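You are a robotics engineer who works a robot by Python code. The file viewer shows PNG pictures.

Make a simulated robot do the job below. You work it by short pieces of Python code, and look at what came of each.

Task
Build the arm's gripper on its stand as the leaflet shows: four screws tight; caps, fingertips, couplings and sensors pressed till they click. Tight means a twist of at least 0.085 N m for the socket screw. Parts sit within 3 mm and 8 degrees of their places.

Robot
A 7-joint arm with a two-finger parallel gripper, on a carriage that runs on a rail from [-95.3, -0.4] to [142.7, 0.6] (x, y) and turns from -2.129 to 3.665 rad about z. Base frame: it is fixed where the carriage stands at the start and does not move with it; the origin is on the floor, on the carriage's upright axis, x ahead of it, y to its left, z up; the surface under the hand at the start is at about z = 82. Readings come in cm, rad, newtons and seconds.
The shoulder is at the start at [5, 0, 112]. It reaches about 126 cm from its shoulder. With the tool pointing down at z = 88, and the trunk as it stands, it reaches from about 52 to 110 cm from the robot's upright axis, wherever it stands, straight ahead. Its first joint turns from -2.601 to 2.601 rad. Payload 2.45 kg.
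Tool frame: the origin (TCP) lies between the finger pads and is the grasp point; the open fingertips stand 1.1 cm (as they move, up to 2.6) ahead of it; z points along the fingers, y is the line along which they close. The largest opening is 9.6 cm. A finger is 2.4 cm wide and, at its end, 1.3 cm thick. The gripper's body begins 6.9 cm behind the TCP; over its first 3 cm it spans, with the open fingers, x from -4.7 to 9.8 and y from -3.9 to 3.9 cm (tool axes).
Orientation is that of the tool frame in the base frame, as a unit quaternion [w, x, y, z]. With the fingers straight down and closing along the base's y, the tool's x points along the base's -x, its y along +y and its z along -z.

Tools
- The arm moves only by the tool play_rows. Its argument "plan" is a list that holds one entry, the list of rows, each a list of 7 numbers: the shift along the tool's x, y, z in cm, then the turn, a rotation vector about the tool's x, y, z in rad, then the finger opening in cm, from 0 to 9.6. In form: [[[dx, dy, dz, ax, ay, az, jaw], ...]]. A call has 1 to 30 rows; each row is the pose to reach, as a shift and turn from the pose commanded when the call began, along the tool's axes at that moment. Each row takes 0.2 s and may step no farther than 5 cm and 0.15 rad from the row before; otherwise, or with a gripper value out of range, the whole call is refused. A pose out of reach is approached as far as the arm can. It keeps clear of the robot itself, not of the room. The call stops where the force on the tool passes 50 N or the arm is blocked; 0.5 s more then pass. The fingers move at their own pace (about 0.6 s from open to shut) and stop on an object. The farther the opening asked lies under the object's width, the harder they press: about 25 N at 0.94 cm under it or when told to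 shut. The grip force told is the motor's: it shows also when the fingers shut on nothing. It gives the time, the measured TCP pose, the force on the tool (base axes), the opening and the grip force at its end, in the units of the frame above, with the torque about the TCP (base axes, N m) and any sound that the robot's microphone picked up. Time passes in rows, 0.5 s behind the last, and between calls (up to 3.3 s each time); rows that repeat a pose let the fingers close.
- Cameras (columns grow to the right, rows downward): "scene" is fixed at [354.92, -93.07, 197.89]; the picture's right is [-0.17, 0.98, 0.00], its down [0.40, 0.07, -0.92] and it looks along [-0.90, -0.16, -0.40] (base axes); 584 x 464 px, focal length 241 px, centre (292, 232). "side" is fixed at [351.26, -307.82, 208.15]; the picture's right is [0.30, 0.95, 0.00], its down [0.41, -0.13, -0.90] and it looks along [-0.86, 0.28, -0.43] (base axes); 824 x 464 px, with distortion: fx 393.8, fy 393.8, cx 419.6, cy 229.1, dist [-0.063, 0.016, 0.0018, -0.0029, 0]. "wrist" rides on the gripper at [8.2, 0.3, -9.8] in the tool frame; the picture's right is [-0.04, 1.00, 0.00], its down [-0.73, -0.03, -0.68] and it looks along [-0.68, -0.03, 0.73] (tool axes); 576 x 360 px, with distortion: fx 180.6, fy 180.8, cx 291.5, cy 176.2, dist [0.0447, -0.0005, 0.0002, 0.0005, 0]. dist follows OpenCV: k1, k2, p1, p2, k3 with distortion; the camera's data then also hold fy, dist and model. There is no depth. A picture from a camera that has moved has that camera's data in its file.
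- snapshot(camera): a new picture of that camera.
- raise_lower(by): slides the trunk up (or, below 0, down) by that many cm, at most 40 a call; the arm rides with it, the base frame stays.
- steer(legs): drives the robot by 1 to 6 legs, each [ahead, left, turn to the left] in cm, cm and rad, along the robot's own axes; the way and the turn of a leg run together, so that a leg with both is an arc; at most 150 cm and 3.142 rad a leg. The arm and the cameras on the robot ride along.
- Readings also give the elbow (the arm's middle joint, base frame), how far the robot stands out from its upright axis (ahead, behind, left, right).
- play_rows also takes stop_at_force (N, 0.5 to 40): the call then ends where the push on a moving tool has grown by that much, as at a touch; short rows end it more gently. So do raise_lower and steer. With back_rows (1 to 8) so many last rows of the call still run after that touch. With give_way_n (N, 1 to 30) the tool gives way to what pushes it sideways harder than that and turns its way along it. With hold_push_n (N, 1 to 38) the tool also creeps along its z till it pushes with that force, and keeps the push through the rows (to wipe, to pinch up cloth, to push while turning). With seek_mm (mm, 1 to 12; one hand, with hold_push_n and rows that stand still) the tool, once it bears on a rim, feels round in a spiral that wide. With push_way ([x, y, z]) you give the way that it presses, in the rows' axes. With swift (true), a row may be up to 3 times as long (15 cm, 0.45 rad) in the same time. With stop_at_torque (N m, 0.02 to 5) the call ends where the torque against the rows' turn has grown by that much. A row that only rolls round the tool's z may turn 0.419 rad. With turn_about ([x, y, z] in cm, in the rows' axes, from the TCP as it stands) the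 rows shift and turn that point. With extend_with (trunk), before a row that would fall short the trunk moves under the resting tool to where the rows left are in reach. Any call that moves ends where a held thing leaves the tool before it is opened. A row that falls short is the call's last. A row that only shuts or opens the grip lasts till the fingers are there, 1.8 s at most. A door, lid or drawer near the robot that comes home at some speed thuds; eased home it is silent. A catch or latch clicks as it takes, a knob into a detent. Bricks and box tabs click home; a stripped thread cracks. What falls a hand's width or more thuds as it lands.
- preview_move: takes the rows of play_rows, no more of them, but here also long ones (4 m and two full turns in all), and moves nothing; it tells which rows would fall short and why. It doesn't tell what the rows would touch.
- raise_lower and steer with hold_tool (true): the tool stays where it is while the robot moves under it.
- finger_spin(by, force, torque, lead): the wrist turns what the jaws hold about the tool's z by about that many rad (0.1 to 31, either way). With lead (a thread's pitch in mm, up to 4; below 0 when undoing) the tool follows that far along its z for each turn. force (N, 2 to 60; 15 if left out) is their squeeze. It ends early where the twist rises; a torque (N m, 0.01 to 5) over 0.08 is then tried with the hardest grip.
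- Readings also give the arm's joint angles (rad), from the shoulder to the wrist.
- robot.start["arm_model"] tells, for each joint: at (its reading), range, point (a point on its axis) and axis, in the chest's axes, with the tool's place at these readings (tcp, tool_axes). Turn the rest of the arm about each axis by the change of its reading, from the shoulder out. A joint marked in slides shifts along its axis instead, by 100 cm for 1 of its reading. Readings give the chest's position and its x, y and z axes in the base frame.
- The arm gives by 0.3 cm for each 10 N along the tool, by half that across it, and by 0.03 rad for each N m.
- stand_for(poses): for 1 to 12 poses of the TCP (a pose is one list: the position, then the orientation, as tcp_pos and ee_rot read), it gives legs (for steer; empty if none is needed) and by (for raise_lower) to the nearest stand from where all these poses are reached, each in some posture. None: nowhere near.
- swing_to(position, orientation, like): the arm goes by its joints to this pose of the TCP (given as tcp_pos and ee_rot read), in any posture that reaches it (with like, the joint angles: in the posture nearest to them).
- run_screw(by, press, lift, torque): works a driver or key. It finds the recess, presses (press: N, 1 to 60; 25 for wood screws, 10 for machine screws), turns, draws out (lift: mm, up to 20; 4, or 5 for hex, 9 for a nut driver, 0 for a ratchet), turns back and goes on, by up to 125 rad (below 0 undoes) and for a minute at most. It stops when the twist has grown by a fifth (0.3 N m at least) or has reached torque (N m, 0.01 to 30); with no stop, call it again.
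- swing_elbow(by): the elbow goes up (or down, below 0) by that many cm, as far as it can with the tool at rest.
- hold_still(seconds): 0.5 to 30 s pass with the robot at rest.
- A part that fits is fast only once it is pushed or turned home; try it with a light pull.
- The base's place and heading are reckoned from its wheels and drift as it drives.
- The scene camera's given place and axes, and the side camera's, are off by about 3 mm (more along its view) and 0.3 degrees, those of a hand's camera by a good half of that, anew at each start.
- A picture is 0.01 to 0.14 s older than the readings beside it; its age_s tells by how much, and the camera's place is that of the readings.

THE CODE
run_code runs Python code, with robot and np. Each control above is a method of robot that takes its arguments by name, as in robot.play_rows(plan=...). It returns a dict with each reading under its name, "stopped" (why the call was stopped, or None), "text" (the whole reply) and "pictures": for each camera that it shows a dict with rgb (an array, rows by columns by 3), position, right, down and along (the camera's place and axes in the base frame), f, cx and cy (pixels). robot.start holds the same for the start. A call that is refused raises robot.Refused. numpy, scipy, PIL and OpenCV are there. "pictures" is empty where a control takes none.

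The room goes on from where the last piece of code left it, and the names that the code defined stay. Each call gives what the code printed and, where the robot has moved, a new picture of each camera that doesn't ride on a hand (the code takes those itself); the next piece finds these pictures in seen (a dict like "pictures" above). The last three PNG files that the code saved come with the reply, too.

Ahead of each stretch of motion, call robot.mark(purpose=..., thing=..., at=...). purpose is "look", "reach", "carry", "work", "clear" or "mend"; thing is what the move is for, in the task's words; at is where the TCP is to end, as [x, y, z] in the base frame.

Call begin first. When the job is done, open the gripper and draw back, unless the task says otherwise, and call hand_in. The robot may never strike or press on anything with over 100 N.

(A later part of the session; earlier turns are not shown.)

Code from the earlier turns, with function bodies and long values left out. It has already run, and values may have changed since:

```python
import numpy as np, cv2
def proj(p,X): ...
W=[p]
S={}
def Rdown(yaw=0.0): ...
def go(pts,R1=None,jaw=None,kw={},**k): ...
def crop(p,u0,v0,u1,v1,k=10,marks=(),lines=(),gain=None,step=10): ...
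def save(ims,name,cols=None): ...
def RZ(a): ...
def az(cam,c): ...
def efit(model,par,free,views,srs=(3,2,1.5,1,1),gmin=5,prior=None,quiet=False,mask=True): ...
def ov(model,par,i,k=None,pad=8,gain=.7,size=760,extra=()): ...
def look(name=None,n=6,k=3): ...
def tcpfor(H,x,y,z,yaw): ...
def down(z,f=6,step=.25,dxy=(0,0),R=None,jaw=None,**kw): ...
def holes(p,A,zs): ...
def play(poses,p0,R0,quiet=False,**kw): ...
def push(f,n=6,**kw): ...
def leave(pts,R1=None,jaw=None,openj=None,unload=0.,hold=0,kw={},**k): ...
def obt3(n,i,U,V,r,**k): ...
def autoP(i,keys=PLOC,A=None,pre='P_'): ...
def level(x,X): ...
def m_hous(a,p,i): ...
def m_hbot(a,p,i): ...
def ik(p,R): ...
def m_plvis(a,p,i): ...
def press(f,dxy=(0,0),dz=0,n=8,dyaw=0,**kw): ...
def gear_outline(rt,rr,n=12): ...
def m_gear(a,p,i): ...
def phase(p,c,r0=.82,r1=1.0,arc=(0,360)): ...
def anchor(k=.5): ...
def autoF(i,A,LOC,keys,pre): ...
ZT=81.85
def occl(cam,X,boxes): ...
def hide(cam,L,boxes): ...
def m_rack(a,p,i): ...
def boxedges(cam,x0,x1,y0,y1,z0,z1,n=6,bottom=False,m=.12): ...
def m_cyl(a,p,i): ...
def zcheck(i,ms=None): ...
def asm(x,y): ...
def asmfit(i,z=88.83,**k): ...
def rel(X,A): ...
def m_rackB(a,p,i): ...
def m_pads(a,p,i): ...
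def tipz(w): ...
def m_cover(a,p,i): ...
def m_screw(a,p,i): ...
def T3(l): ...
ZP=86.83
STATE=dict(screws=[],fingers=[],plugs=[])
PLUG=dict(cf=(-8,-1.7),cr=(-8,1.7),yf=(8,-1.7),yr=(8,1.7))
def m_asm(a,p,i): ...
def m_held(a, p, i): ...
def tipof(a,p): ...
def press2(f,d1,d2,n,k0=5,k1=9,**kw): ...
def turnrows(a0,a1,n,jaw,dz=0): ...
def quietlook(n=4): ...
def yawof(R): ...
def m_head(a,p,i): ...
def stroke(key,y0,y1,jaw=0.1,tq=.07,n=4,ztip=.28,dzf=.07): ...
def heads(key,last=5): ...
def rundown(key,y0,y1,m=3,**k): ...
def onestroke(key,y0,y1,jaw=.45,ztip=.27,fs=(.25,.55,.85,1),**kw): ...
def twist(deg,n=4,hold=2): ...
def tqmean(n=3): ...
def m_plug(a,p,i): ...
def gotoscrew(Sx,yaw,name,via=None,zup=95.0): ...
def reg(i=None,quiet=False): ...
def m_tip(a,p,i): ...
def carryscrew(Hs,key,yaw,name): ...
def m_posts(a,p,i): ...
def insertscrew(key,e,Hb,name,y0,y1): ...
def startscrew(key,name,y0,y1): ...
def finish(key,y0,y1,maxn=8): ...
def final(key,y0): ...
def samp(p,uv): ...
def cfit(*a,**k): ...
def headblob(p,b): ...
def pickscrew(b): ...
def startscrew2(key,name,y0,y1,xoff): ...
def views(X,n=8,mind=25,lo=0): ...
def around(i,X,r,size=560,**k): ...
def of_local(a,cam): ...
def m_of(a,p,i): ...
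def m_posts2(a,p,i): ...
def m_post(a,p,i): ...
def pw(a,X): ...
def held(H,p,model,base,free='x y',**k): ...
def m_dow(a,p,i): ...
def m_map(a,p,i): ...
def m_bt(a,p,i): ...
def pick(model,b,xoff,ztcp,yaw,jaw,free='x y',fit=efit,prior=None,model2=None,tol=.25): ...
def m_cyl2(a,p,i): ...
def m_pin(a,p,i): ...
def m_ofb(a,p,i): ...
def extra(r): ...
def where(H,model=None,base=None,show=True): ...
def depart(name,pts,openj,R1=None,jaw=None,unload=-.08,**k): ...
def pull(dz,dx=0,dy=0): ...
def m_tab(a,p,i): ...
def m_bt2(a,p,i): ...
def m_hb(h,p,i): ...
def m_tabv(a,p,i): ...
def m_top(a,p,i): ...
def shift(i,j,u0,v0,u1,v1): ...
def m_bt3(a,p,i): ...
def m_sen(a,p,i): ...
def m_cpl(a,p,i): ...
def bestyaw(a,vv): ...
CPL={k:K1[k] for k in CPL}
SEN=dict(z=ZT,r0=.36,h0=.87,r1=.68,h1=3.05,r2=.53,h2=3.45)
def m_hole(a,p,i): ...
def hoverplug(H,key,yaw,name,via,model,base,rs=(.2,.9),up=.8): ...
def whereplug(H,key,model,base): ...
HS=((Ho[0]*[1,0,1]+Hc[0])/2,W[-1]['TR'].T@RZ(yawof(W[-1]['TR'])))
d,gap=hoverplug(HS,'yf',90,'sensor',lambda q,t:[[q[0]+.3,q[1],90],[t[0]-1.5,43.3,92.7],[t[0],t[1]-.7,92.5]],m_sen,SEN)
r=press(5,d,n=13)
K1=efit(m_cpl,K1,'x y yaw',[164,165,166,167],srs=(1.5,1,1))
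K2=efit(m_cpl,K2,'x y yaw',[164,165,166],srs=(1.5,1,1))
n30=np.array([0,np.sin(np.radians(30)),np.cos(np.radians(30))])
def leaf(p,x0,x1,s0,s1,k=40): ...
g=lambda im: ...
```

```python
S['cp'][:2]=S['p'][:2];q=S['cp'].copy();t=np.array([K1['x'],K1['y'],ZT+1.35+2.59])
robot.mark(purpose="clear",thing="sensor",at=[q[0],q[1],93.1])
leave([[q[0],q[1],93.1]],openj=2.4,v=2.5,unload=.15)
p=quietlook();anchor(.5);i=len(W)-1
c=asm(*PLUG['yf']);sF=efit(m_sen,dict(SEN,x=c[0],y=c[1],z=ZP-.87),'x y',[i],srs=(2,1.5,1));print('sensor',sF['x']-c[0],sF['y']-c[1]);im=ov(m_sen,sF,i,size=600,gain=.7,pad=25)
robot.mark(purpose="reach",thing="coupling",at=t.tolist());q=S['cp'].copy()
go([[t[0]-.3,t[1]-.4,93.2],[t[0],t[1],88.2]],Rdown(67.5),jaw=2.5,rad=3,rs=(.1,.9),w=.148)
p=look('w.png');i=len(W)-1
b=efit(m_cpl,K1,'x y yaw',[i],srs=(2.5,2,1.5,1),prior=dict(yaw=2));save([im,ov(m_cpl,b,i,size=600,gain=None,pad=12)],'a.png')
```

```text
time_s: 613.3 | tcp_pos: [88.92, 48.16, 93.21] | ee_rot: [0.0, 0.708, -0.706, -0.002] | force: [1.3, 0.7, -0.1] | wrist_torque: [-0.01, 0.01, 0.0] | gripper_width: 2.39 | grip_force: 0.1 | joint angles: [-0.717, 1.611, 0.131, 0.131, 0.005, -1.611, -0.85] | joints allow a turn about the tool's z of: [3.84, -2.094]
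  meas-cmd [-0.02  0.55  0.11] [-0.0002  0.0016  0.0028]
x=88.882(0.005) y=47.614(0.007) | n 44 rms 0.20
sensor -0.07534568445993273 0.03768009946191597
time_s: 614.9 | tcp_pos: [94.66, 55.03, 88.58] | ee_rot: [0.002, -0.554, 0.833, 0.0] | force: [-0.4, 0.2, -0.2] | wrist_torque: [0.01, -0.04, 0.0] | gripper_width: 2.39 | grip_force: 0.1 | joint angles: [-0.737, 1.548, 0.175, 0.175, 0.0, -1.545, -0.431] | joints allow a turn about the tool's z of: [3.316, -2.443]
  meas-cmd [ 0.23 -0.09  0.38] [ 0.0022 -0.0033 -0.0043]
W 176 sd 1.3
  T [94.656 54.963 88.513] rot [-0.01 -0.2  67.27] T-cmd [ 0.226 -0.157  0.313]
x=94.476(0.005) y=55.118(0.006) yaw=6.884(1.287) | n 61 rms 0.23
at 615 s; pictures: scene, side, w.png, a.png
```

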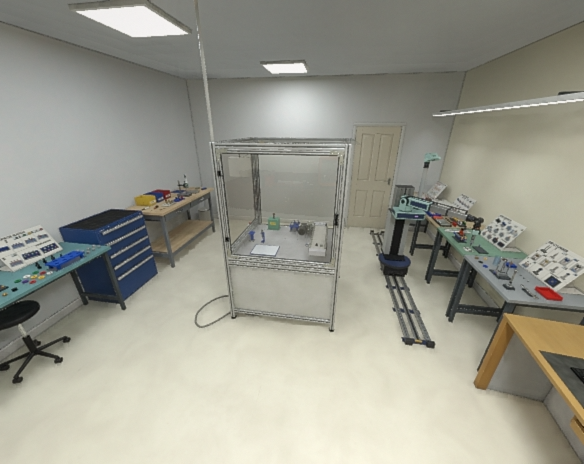

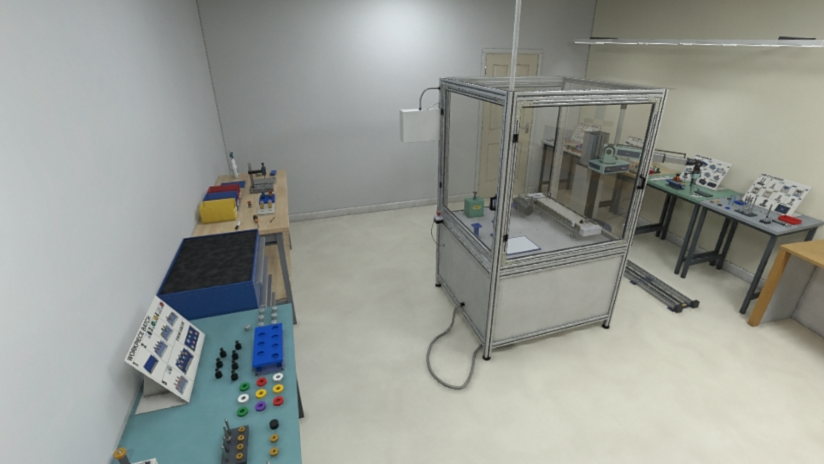

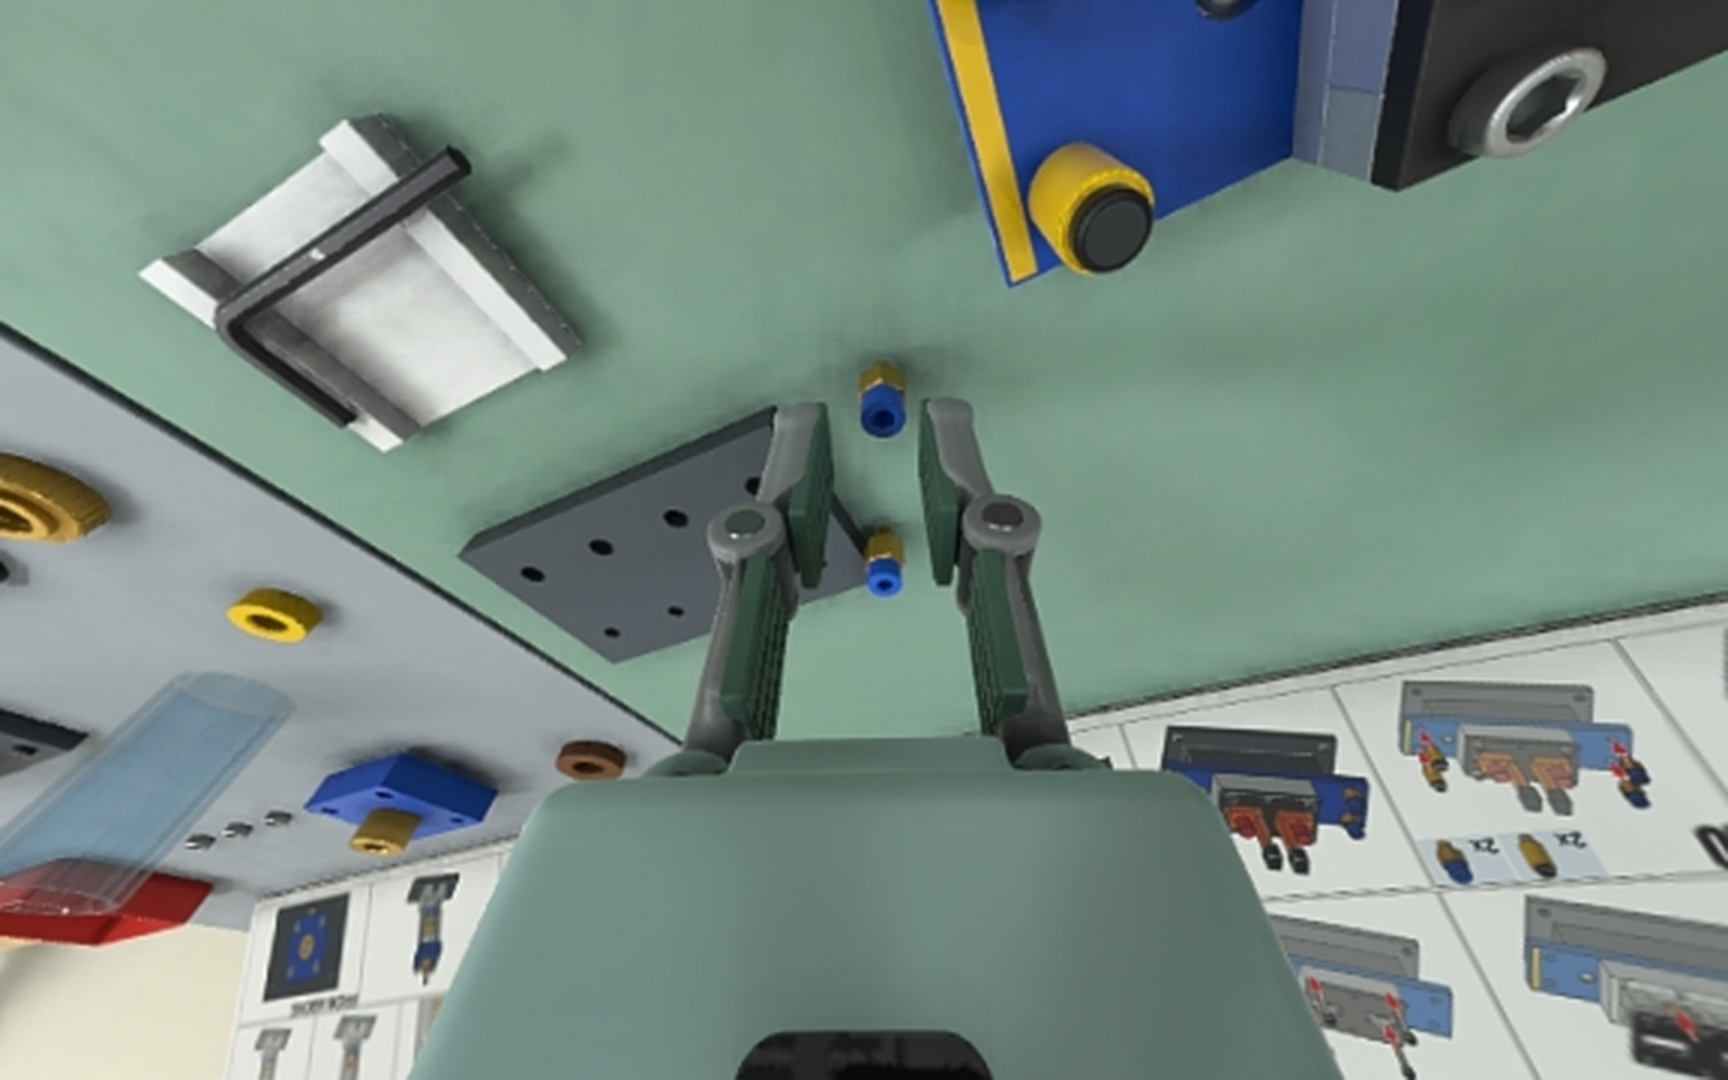

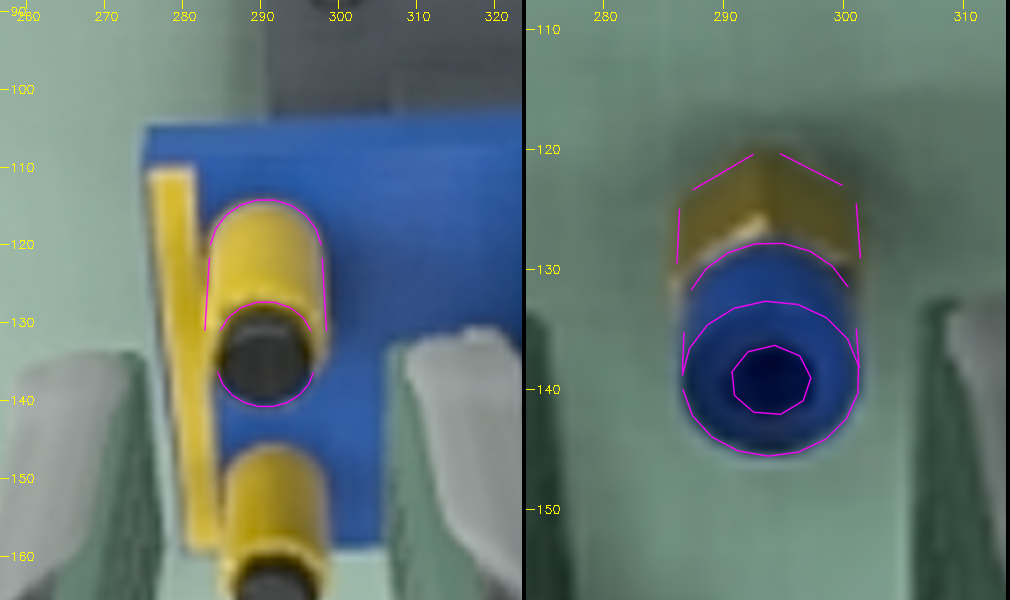

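```python
res=pick(m_cpl,b,0.,ZT+1.35+2.59,67,2.3,tol=.22)
Ho,Hc=res
HK=((Ho[0]*[1,0,1]+Hc[0])/2,W[-1]['TR'].T@RZ(yawof(W[-1]['TR'])));print(HK[0])
d,gap=hoverplug(HK,'cr',90,'coupling',lambda q,t:[[q[0]-.2,q[1]+.2,92.4],[t[0]+2,55.8,92.7],[t[0],t[1]+.7,92.4]],m_cpl,CPL,rs=(.15,.7))
```

```text
time_s: 616.1 | tcp_pos: [94.47, 55.19, 85.67] | ee_rot: [0.001, -0.555, 0.832, 0.0] | force: [-0.3, -0.4, 0.0] | wrist_torque: [-0.02, 0.0, 0.01] | gripper_width: 2.39 | grip_force: 0.0 | joint angles: [-0.74, 1.513, 0.176, 0.176, 0.0, -1.51, -0.429] | joints allow a turn about the tool's z of: [3.316, -2.443]
  meas-cmd [ 0.11 -0.    0.04] [ 0.0019 -0.0031  0.0052]
W 177 sd 3.18
  T [94.519 55.131 85.623] rot [-0.04 -0.11 67.43] T-cmd [ 0.16  -0.062 -0.011]
x=94.520(0.004) y=55.073(0.005) | n 64 rms 0.20
open [ 0.05738962 -0.01763576  3.77267533]
time_s: 616.9 | tcp_pos: [94.48, 55.2, 85.66] | ee_rot: [-0.003, -0.555, 0.832, 0.001] | force: [-0.6, 0.2, -0.4] | mean force: [0.07, -0.08, -0.16] | wrist_torque: [0.0, 0.0, 0.02] | gripper_width: 1.58 | grip_force: 25.0 | joint angles: [-0.738, 1.513, 0.176, 0.176, 0.005, -1.517, -0.431] | joints allow a turn about the tool's z of: [3.316, -2.443]
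  meas-cmd [0.12 0.01 0.03] [-0.0008  0.0046  0.0052]
W 178 sd 5.49
  T [94.433 55.151 85.623] rot [ 0.12  0.37 67.39] T-cmd [ 0.074 -0.042 -0.011]
x=94.427(0.005) y=55.134(0.007) | n 42 rms 0.22
shut [ 0.0027956  -0.01971612  3.77282672]
[ 0.03009261 -0.00985806  3.77275103]
[72.96157858 50.9989779  91.40260316] 90.00025896243453
time_s: 620.2 | tcp_pos: [73.05, 51.17, 91.31] | ee_rot: [-0.002, -0.706, 0.708, 0.002] | force: [-0.4, 0.6, -1.3] | wrist_torque: [-0.02, 0.03, -0.01] | gripper_width: 1.58 | grip_force: 24.6 | joint angles: [-0.922, 1.587, 0.089, 0.089, 0.002, -1.59, -0.641] | joints allow a turn about the tool's z of: [3.491, -2.269]
  meas-cmd [ 0.09  0.17 -0.09] [ 0.004   0.0007 -0.0028]
W 179 sd 1.56
  T [72.981 51.083 91.26 ] rot [ 0.17  0.28 89.9 ] T-cmd [ 0.019  0.084 -0.143]
x=80.948(0.005) y=49.321(0.005) z=89.317(0.012) yaw=0.241(0.025) | n 73 rms 0.24
{'x': np.float64(72.978), 'y': np.float64(50.993), 'z': np.float64(87.52), 'yaw': np.float64(89.902)}
x=72.991(0.005) y=51.018(0.006) | n 40 rms 0.22
x=72.960(0.013) y=50.912(0.011) | n 12 rms 0.23
hole nominal [72.95263415 50.95382824]
d [-0.02861342 -0.07211177] gap 0.6903608826864058
at 620 s; pictures: scene, side, a.png, w.png, b.png
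```

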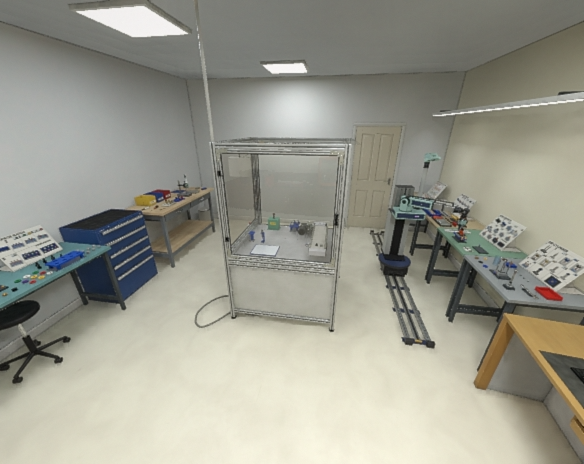

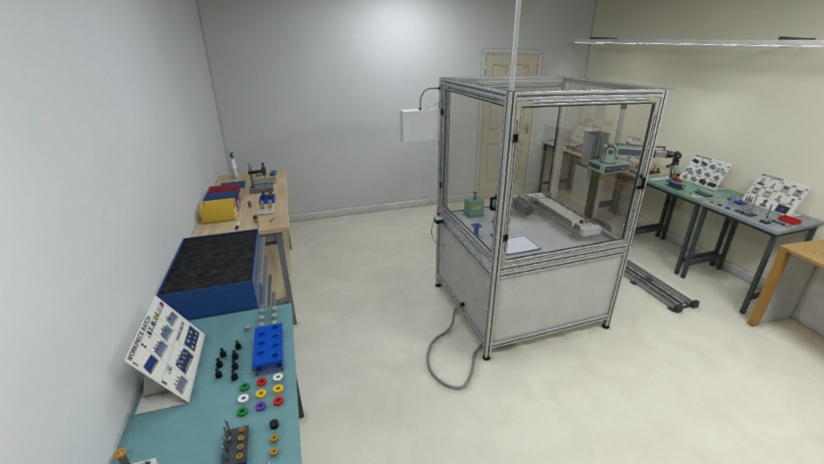

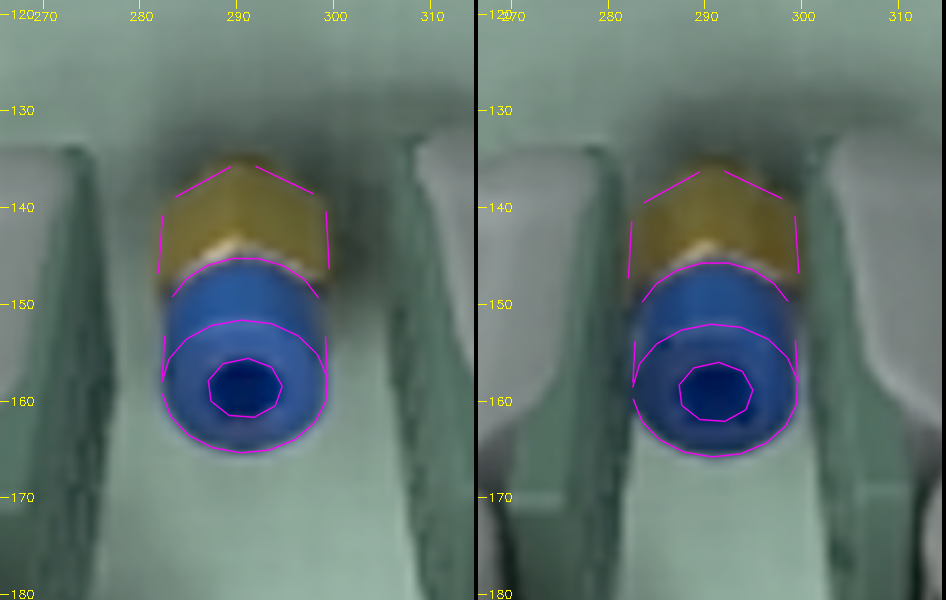

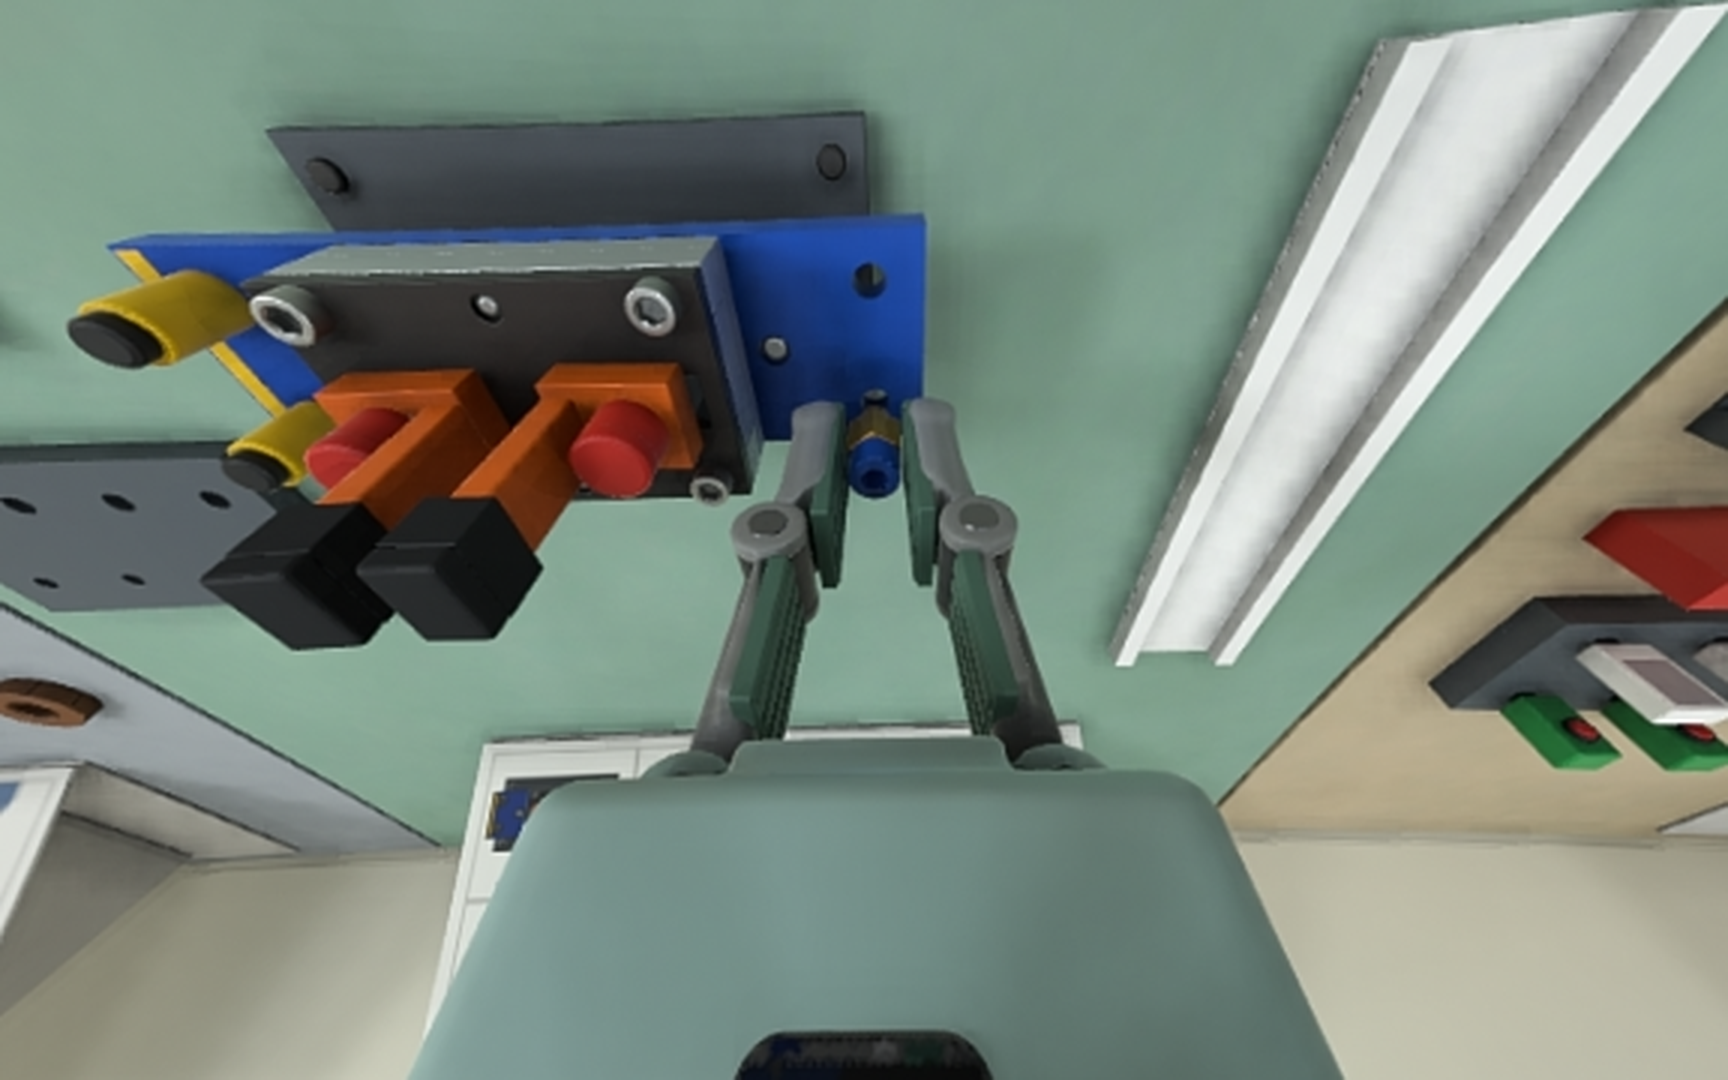

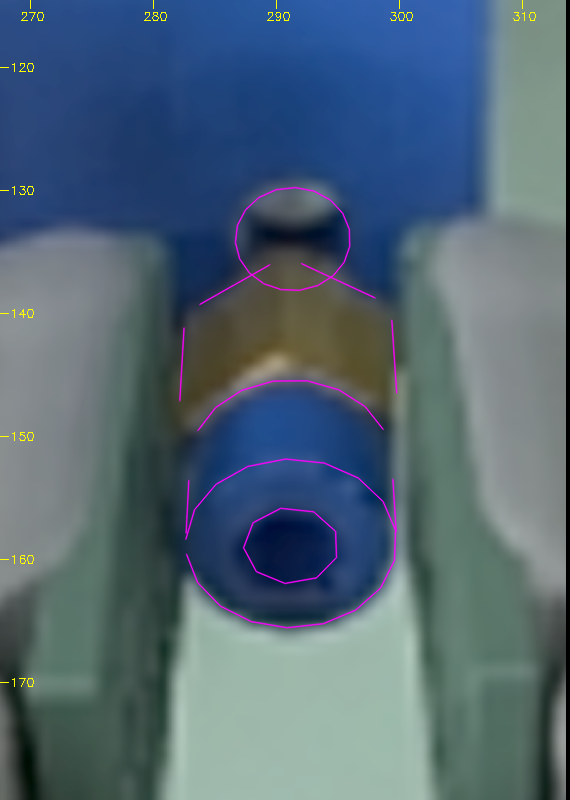

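```python
r=press(5,d,n=13);print(extra(r))
STATE['plugs'].append('cr')
a=whereplug(HK,'cr',m_cpl,CPL);save([crop(W[k],245,85,335,180,8,gain=.7) for k in (-2,-1)],'a.png')
```

```text
time_s: 622.9 | tcp_pos: [73.05, 51.17, 90.38] | ee_rot: [-0.002, -0.706, 0.708, 0.001] | force: [0.4, -0.9, 4.4] | mean force: [0.11, 0.12, 2.06] | wrist_torque: [0.03, -0.01, -0.03] | gripper_width: 1.58 | grip_force: 25.1 | joint angles: [-0.922, 1.571, 0.089, 0.089, 0.002, -1.574, -0.641] | joints allow a turn about the tool's z of: [3.491, -2.269]
  meas-cmd [0.12 0.24 0.15] [ 0.0026 -0.0007 -0.0028]
[]
tip-hole 0.022 0.017 depth 0.223 seen 0.186 of 0.819546714971416 tcp z 90.38
at 623 s; pictures: scene, side, a.png
```

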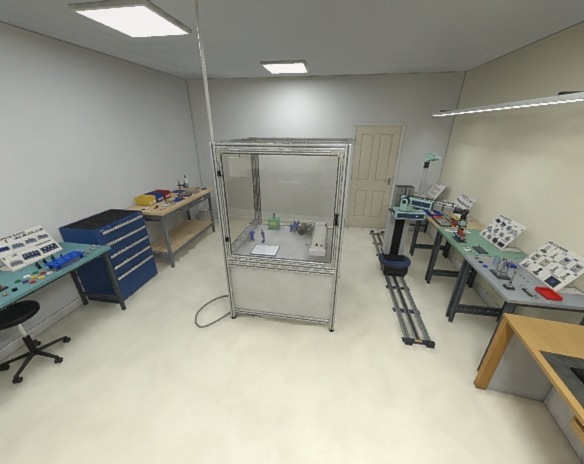

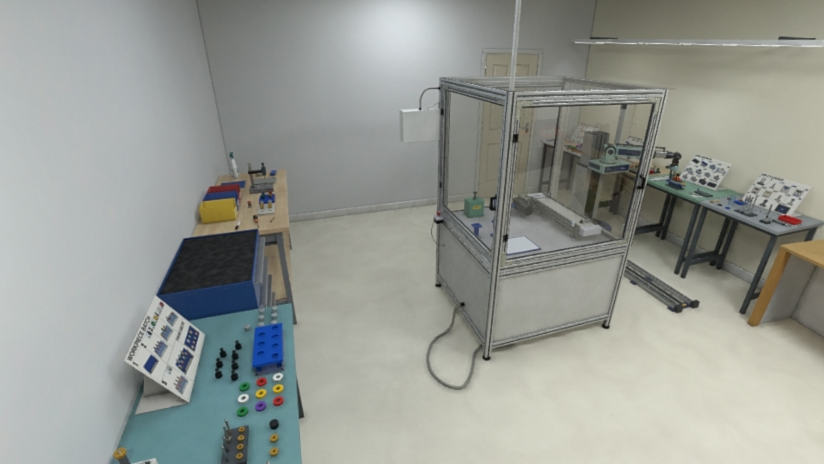

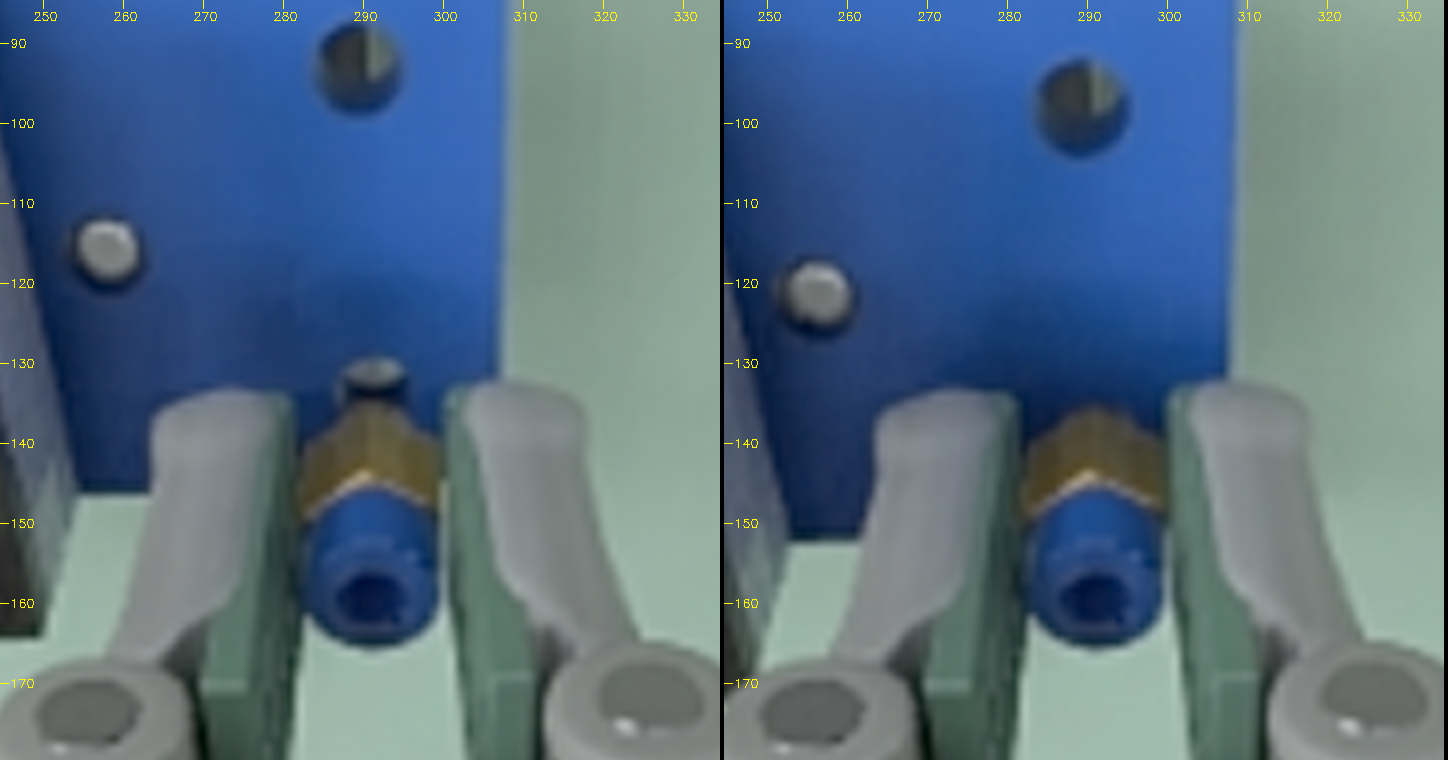

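```python
robot.mark(purpose="work",thing="coupling",at=[S['p'][0],S['p'][1],ZP-.82+HK[0][2]])
r=press(10,(-.01,-.02),n=6);print(extra(r))
a=whereplug(HK,'cr',m_cpl,CPL);save([crop(W[k],0,40,340,230,2.7,gain=.7,step=50) for k in (-2,-1)],'a.png')
```

```text
time_s: 624.3 | tcp_pos: [72.97, 51.12, 90.25] | ee_rot: [-0.001, -0.706, 0.708, 0.002] | force: [-0.3, 2.1, 8.6] | mean force: [0.11, 0.91, 7.46] | wrist_torque: [0.07, 0.0, 0.01] | gripper_width: 1.58 | grip_force: 24.6 | joint angles: [-0.922, 1.567, 0.089, 0.089, 0.003, -1.571, -0.641] | joints allow a turn about the tool's z of: [3.491, -2.269]
  meas-cmd [0.05 0.21 0.3 ] [ 0.0054 -0.0007 -0.0028]
[]
tip-hole 0.022 0.015 depth 0.405 seen 0.372 of 0.819546714971416 tcp z 90.25
at 624 s; pictures: scene, side, a.png
```

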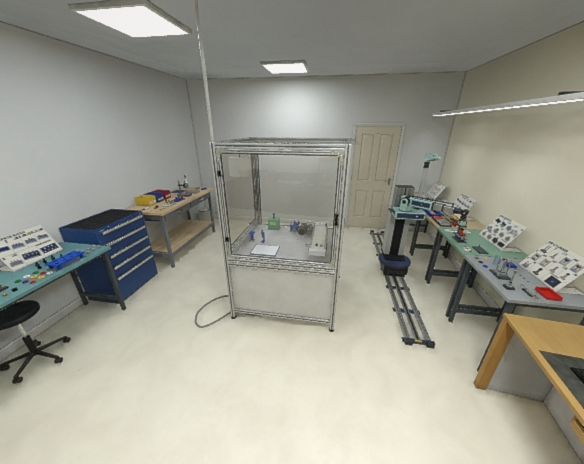

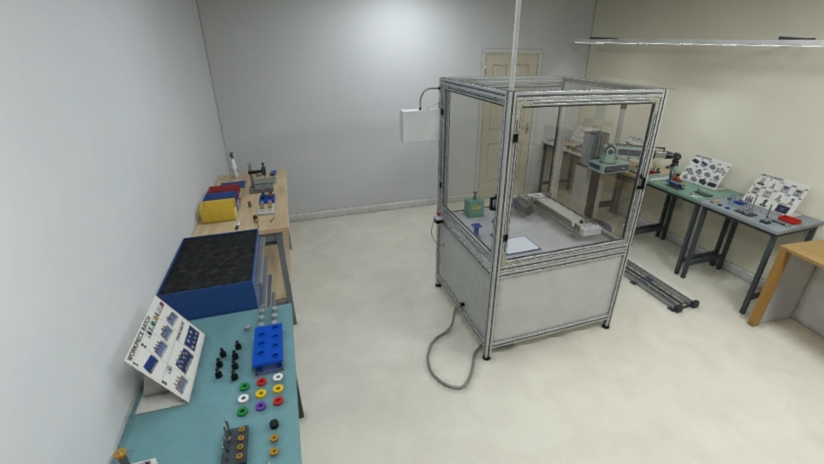

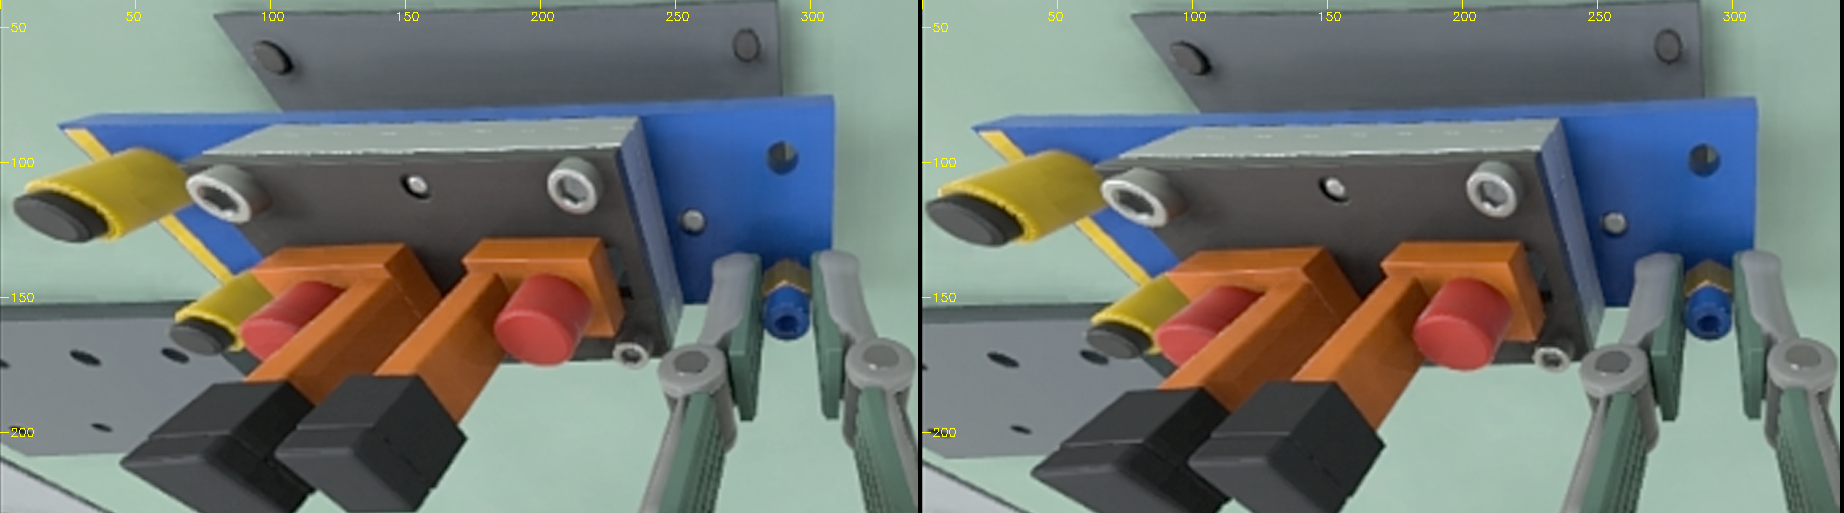

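```python
r=press(14,(0,.02),n=6);print(extra(r))
a=whereplug(HK,'cr',m_cpl,CPL);save([crop(W[k],0,40,340,230,2.7,gain=.7,step=50) for k in (-2,-1)],'a.png')
```

```text
time_s: 626.0 | tcp_pos: [73.05, 51.18, 89.84] | ee_rot: [-0.002, -0.706, 0.708, 0.001] | force: [0.5, 0.6, 8.6] | mean force: [0.31, 0.71, 10.36] | wrist_torque: [0.0, 0.0, 0.01] | gripper_width: 1.58 | grip_force: 25.1 | joint angles: [-0.922, 1.562, 0.089, 0.089, 0.002, -1.566, -0.641] | joints allow a turn about the tool's z of: [3.491, -2.269] | heard: snap
  meas-cmd [0.13 0.25 0.42] [ 0.0026 -0.0007 -0.0028]
['heard: snap']
tip-hole 0.016 0.049 depth 0.77 seen 0.73 of 0.819546714971416 tcp z 89.84
at 626 s; pictures: scene, side, a.png
```

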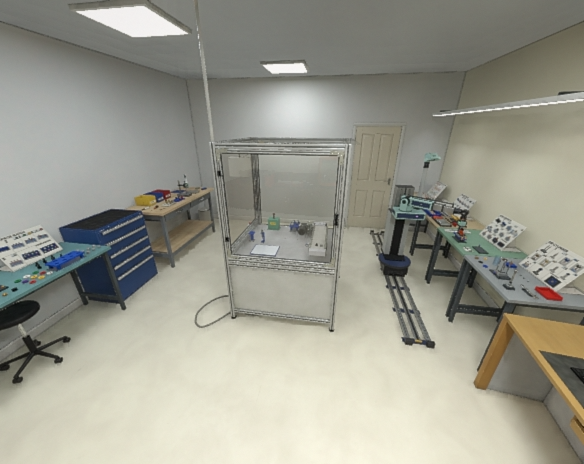

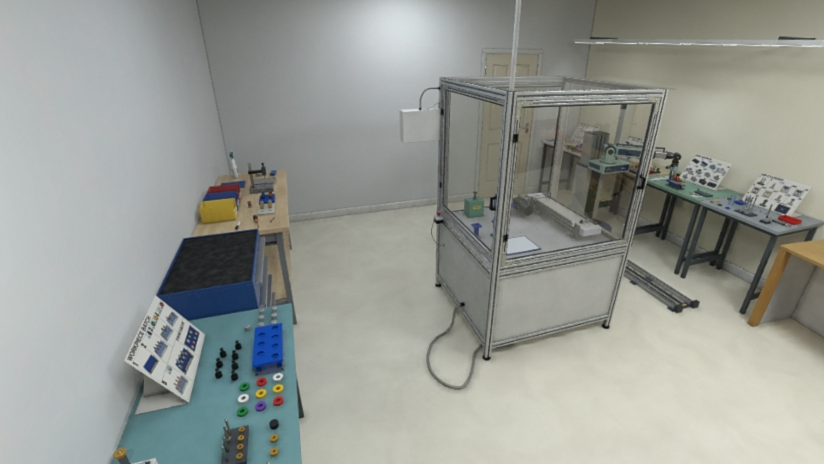

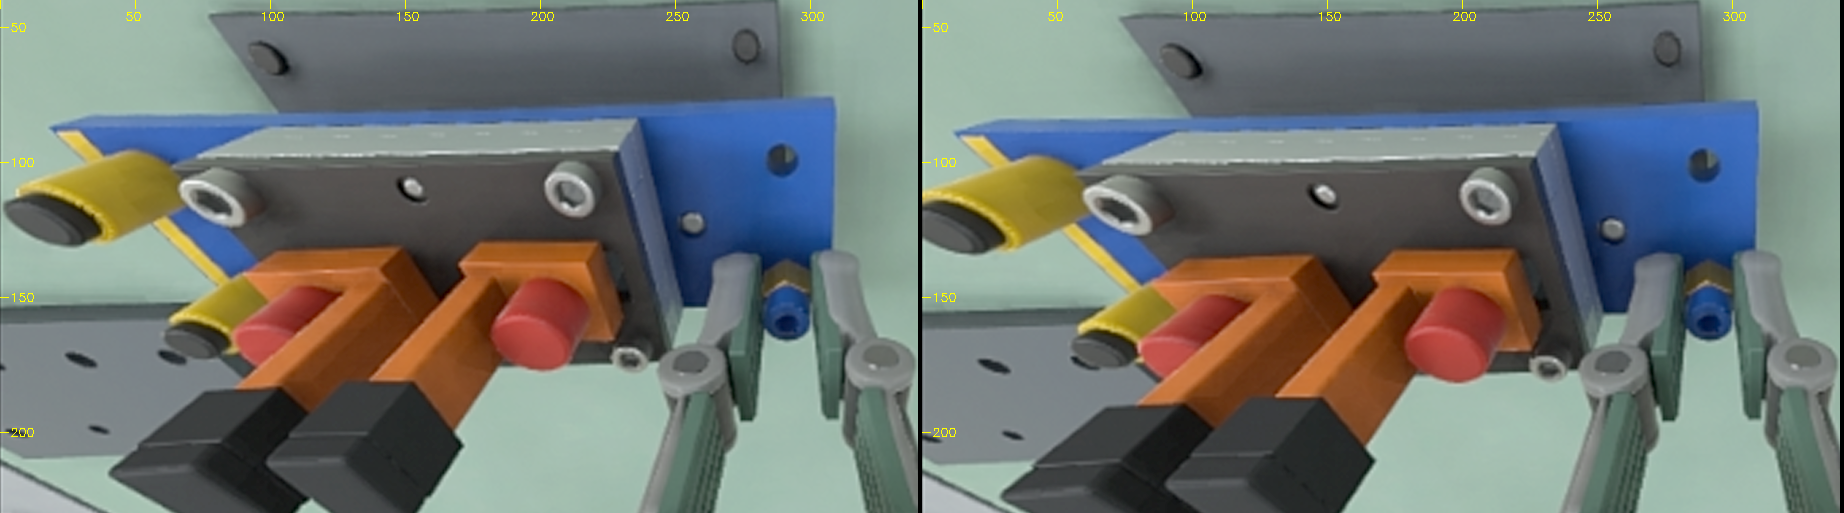

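```python
r=press(13,(0,0),n=3);print(extra(r))
a=whereplug(HK,'cr',m_cpl,CPL);save([crop(W[k],0,40,340,230,2.7,gain=.7,step=50) for k in (-2,-1)],'a.png')
```

```text
time_s: 626.8 | tcp_pos: [72.93, 51.07, 89.7] | ee_rot: [-0.001, -0.706, 0.708, -0.001] | force: [0.1, 0.4, 9.6] | mean force: [0.28, 0.53, 8.84] | wrist_torque: [0.0, -0.02, 0.0] | gripper_width: 1.58 | grip_force: 25.5 | joint angles: [-0.922, 1.56, 0.089, 0.089, 0.002, -1.564, -0.641] | joints allow a turn about the tool's z of: [3.491, -2.269]
  meas-cmd [0.01 0.14 0.39] [ 0.0012 -0.005  -0.0028]
[]
tip-hole 0.024 0.01 depth 0.917 seen 0.874 of 0.819546714971416 tcp z 89.7
at 627 s; pictures: scene, side, a.png
```

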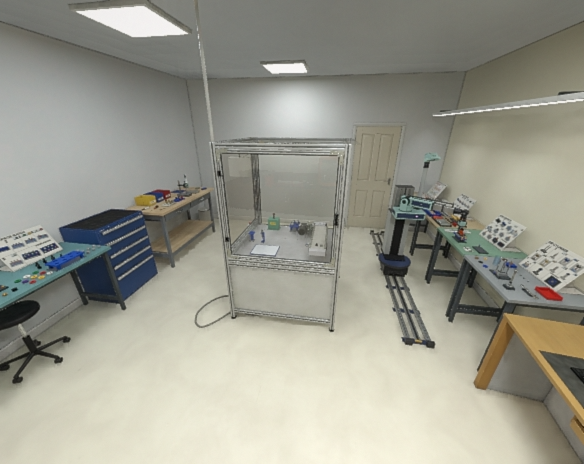

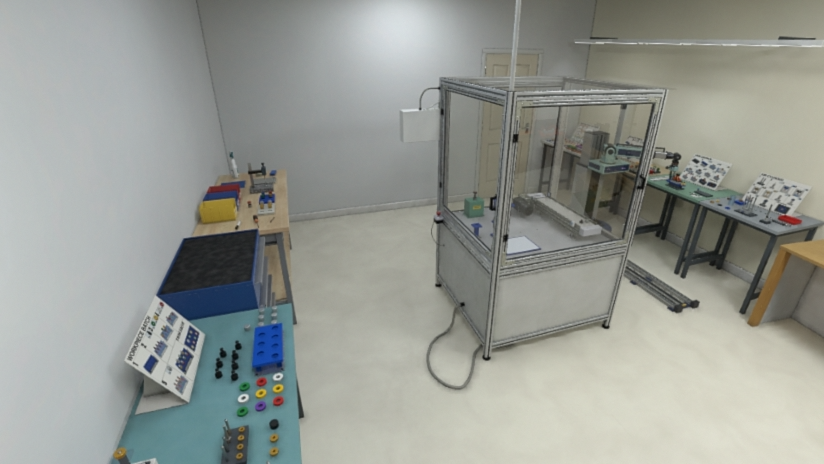

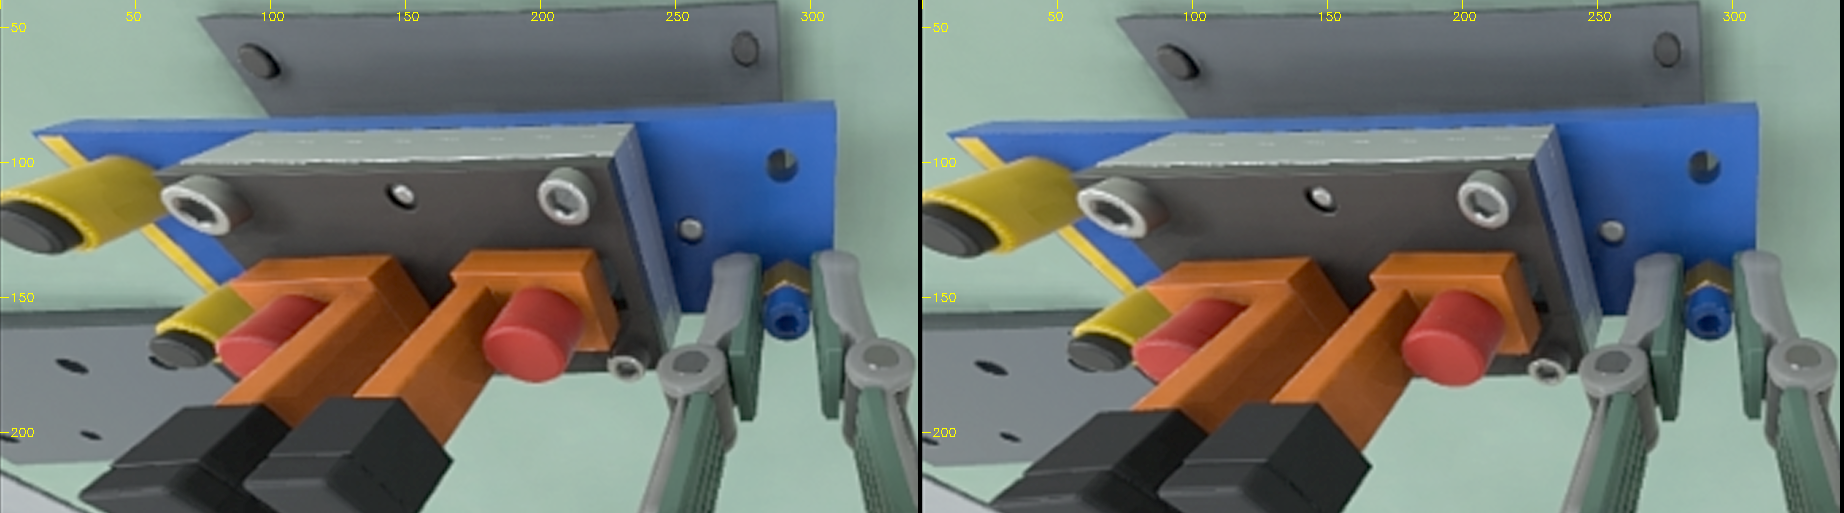

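```python
S['cp'][:2]=S['p'][:2];q=S['cp'].copy();t=np.array([K2['x'],K2['y'],ZT+1.58+2.59])
robot.mark(purpose="clear",thing="coupling",at=[q[0],q[1],92.6])
leave([[q[0],q[1],92.6]],openj=2.5,v=2.5,unload=.36)
p=quietlook();anchor(.5);i=len(W)-1
c=asm(*PLUG['cr']);kR=efit(m_cpl,dict(CPL,x=c[0],y=c[1],z=ZP-.86,yaw=30),'x y yaw',[i],srs=(2,1.5,1));print('coupling',kR['x']-c[0],kR['y']-c[1]);im=ov(m_cpl,kR,i,size=600,gain=.7,pad=20)
robot.mark(purpose="reach",thing="coupling",at=t.tolist());q=S['cp'].copy()
go([[q[0]+.8,56.5,92.9],[t[0]-1,t[1]-.2,92.3],[t[0],t[1],88.3]],Rdown(107.5),jaw=2.6,rad=3.5,rs=(.3,.9),w=.148)
p=look('w.png');i=len(W)-1
b=efit(m_cpl,K2,'x y yaw',[i],srs=(2.5,2,1.5,1),prior=dict(yaw=2));save([im,ov(m_cpl,b,i,size=600,gain=None,pad=12)],'a.png')
```

```text
time_s: 628.3 | tcp_pos: [72.82, 50.94, 92.78] | ee_rot: [-0.001, -0.706, 0.708, -0.001] | force: [-0.5, -0.1, 0.1] | wrist_torque: [-0.02, -0.01, 0.0] | gripper_width: 2.5 | grip_force: 0.0 | joint angles: [-0.922, 1.607, 0.087, 0.087, 0.002, -1.611, -0.641] | joints allow a turn about the tool's z of: [3.491, -2.269]
  meas-cmd [-0.15 -0.06  0.18] [ 0.0012 -0.005  -0.0028]
x=72.970(0.005) y=50.965(0.006) yaw=29.337(1.356) | n 62 rms 0.23
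coupling 0.017007306095905506 0.010763584027309037
time_s: 631.4 | tcp_pos: [97.4, 61.96, 88.3] | ee_rot: [0.0, 0.808, -0.589, -0.002] | force: [0.4, 0.2, 0.0] | wrist_torque: [0.0, 0.01, -0.01] | gripper_width: 2.56 | grip_force: 0.1 | joint angles: [-0.771, 1.546, 0.209, 0.209, 0.003, -1.546, -1.101] | joints allow a turn about the tool's z of: [4.014, -1.92]
  meas-cmd [0.06 0.21 0.  ] [0.0024 0.0032 0.0056]
W 185 sd 1.15
  T [97.393 61.785 88.221] rot [  0.21   0.02 107.76] T-cmd [ 0.054  0.037 -0.079]
x=97.316(0.005) y=61.695(0.006) yaw=49.658(1.138) | n 62 rms 0.21
at 631 s; pictures: scene, side, w.png, a.png
```

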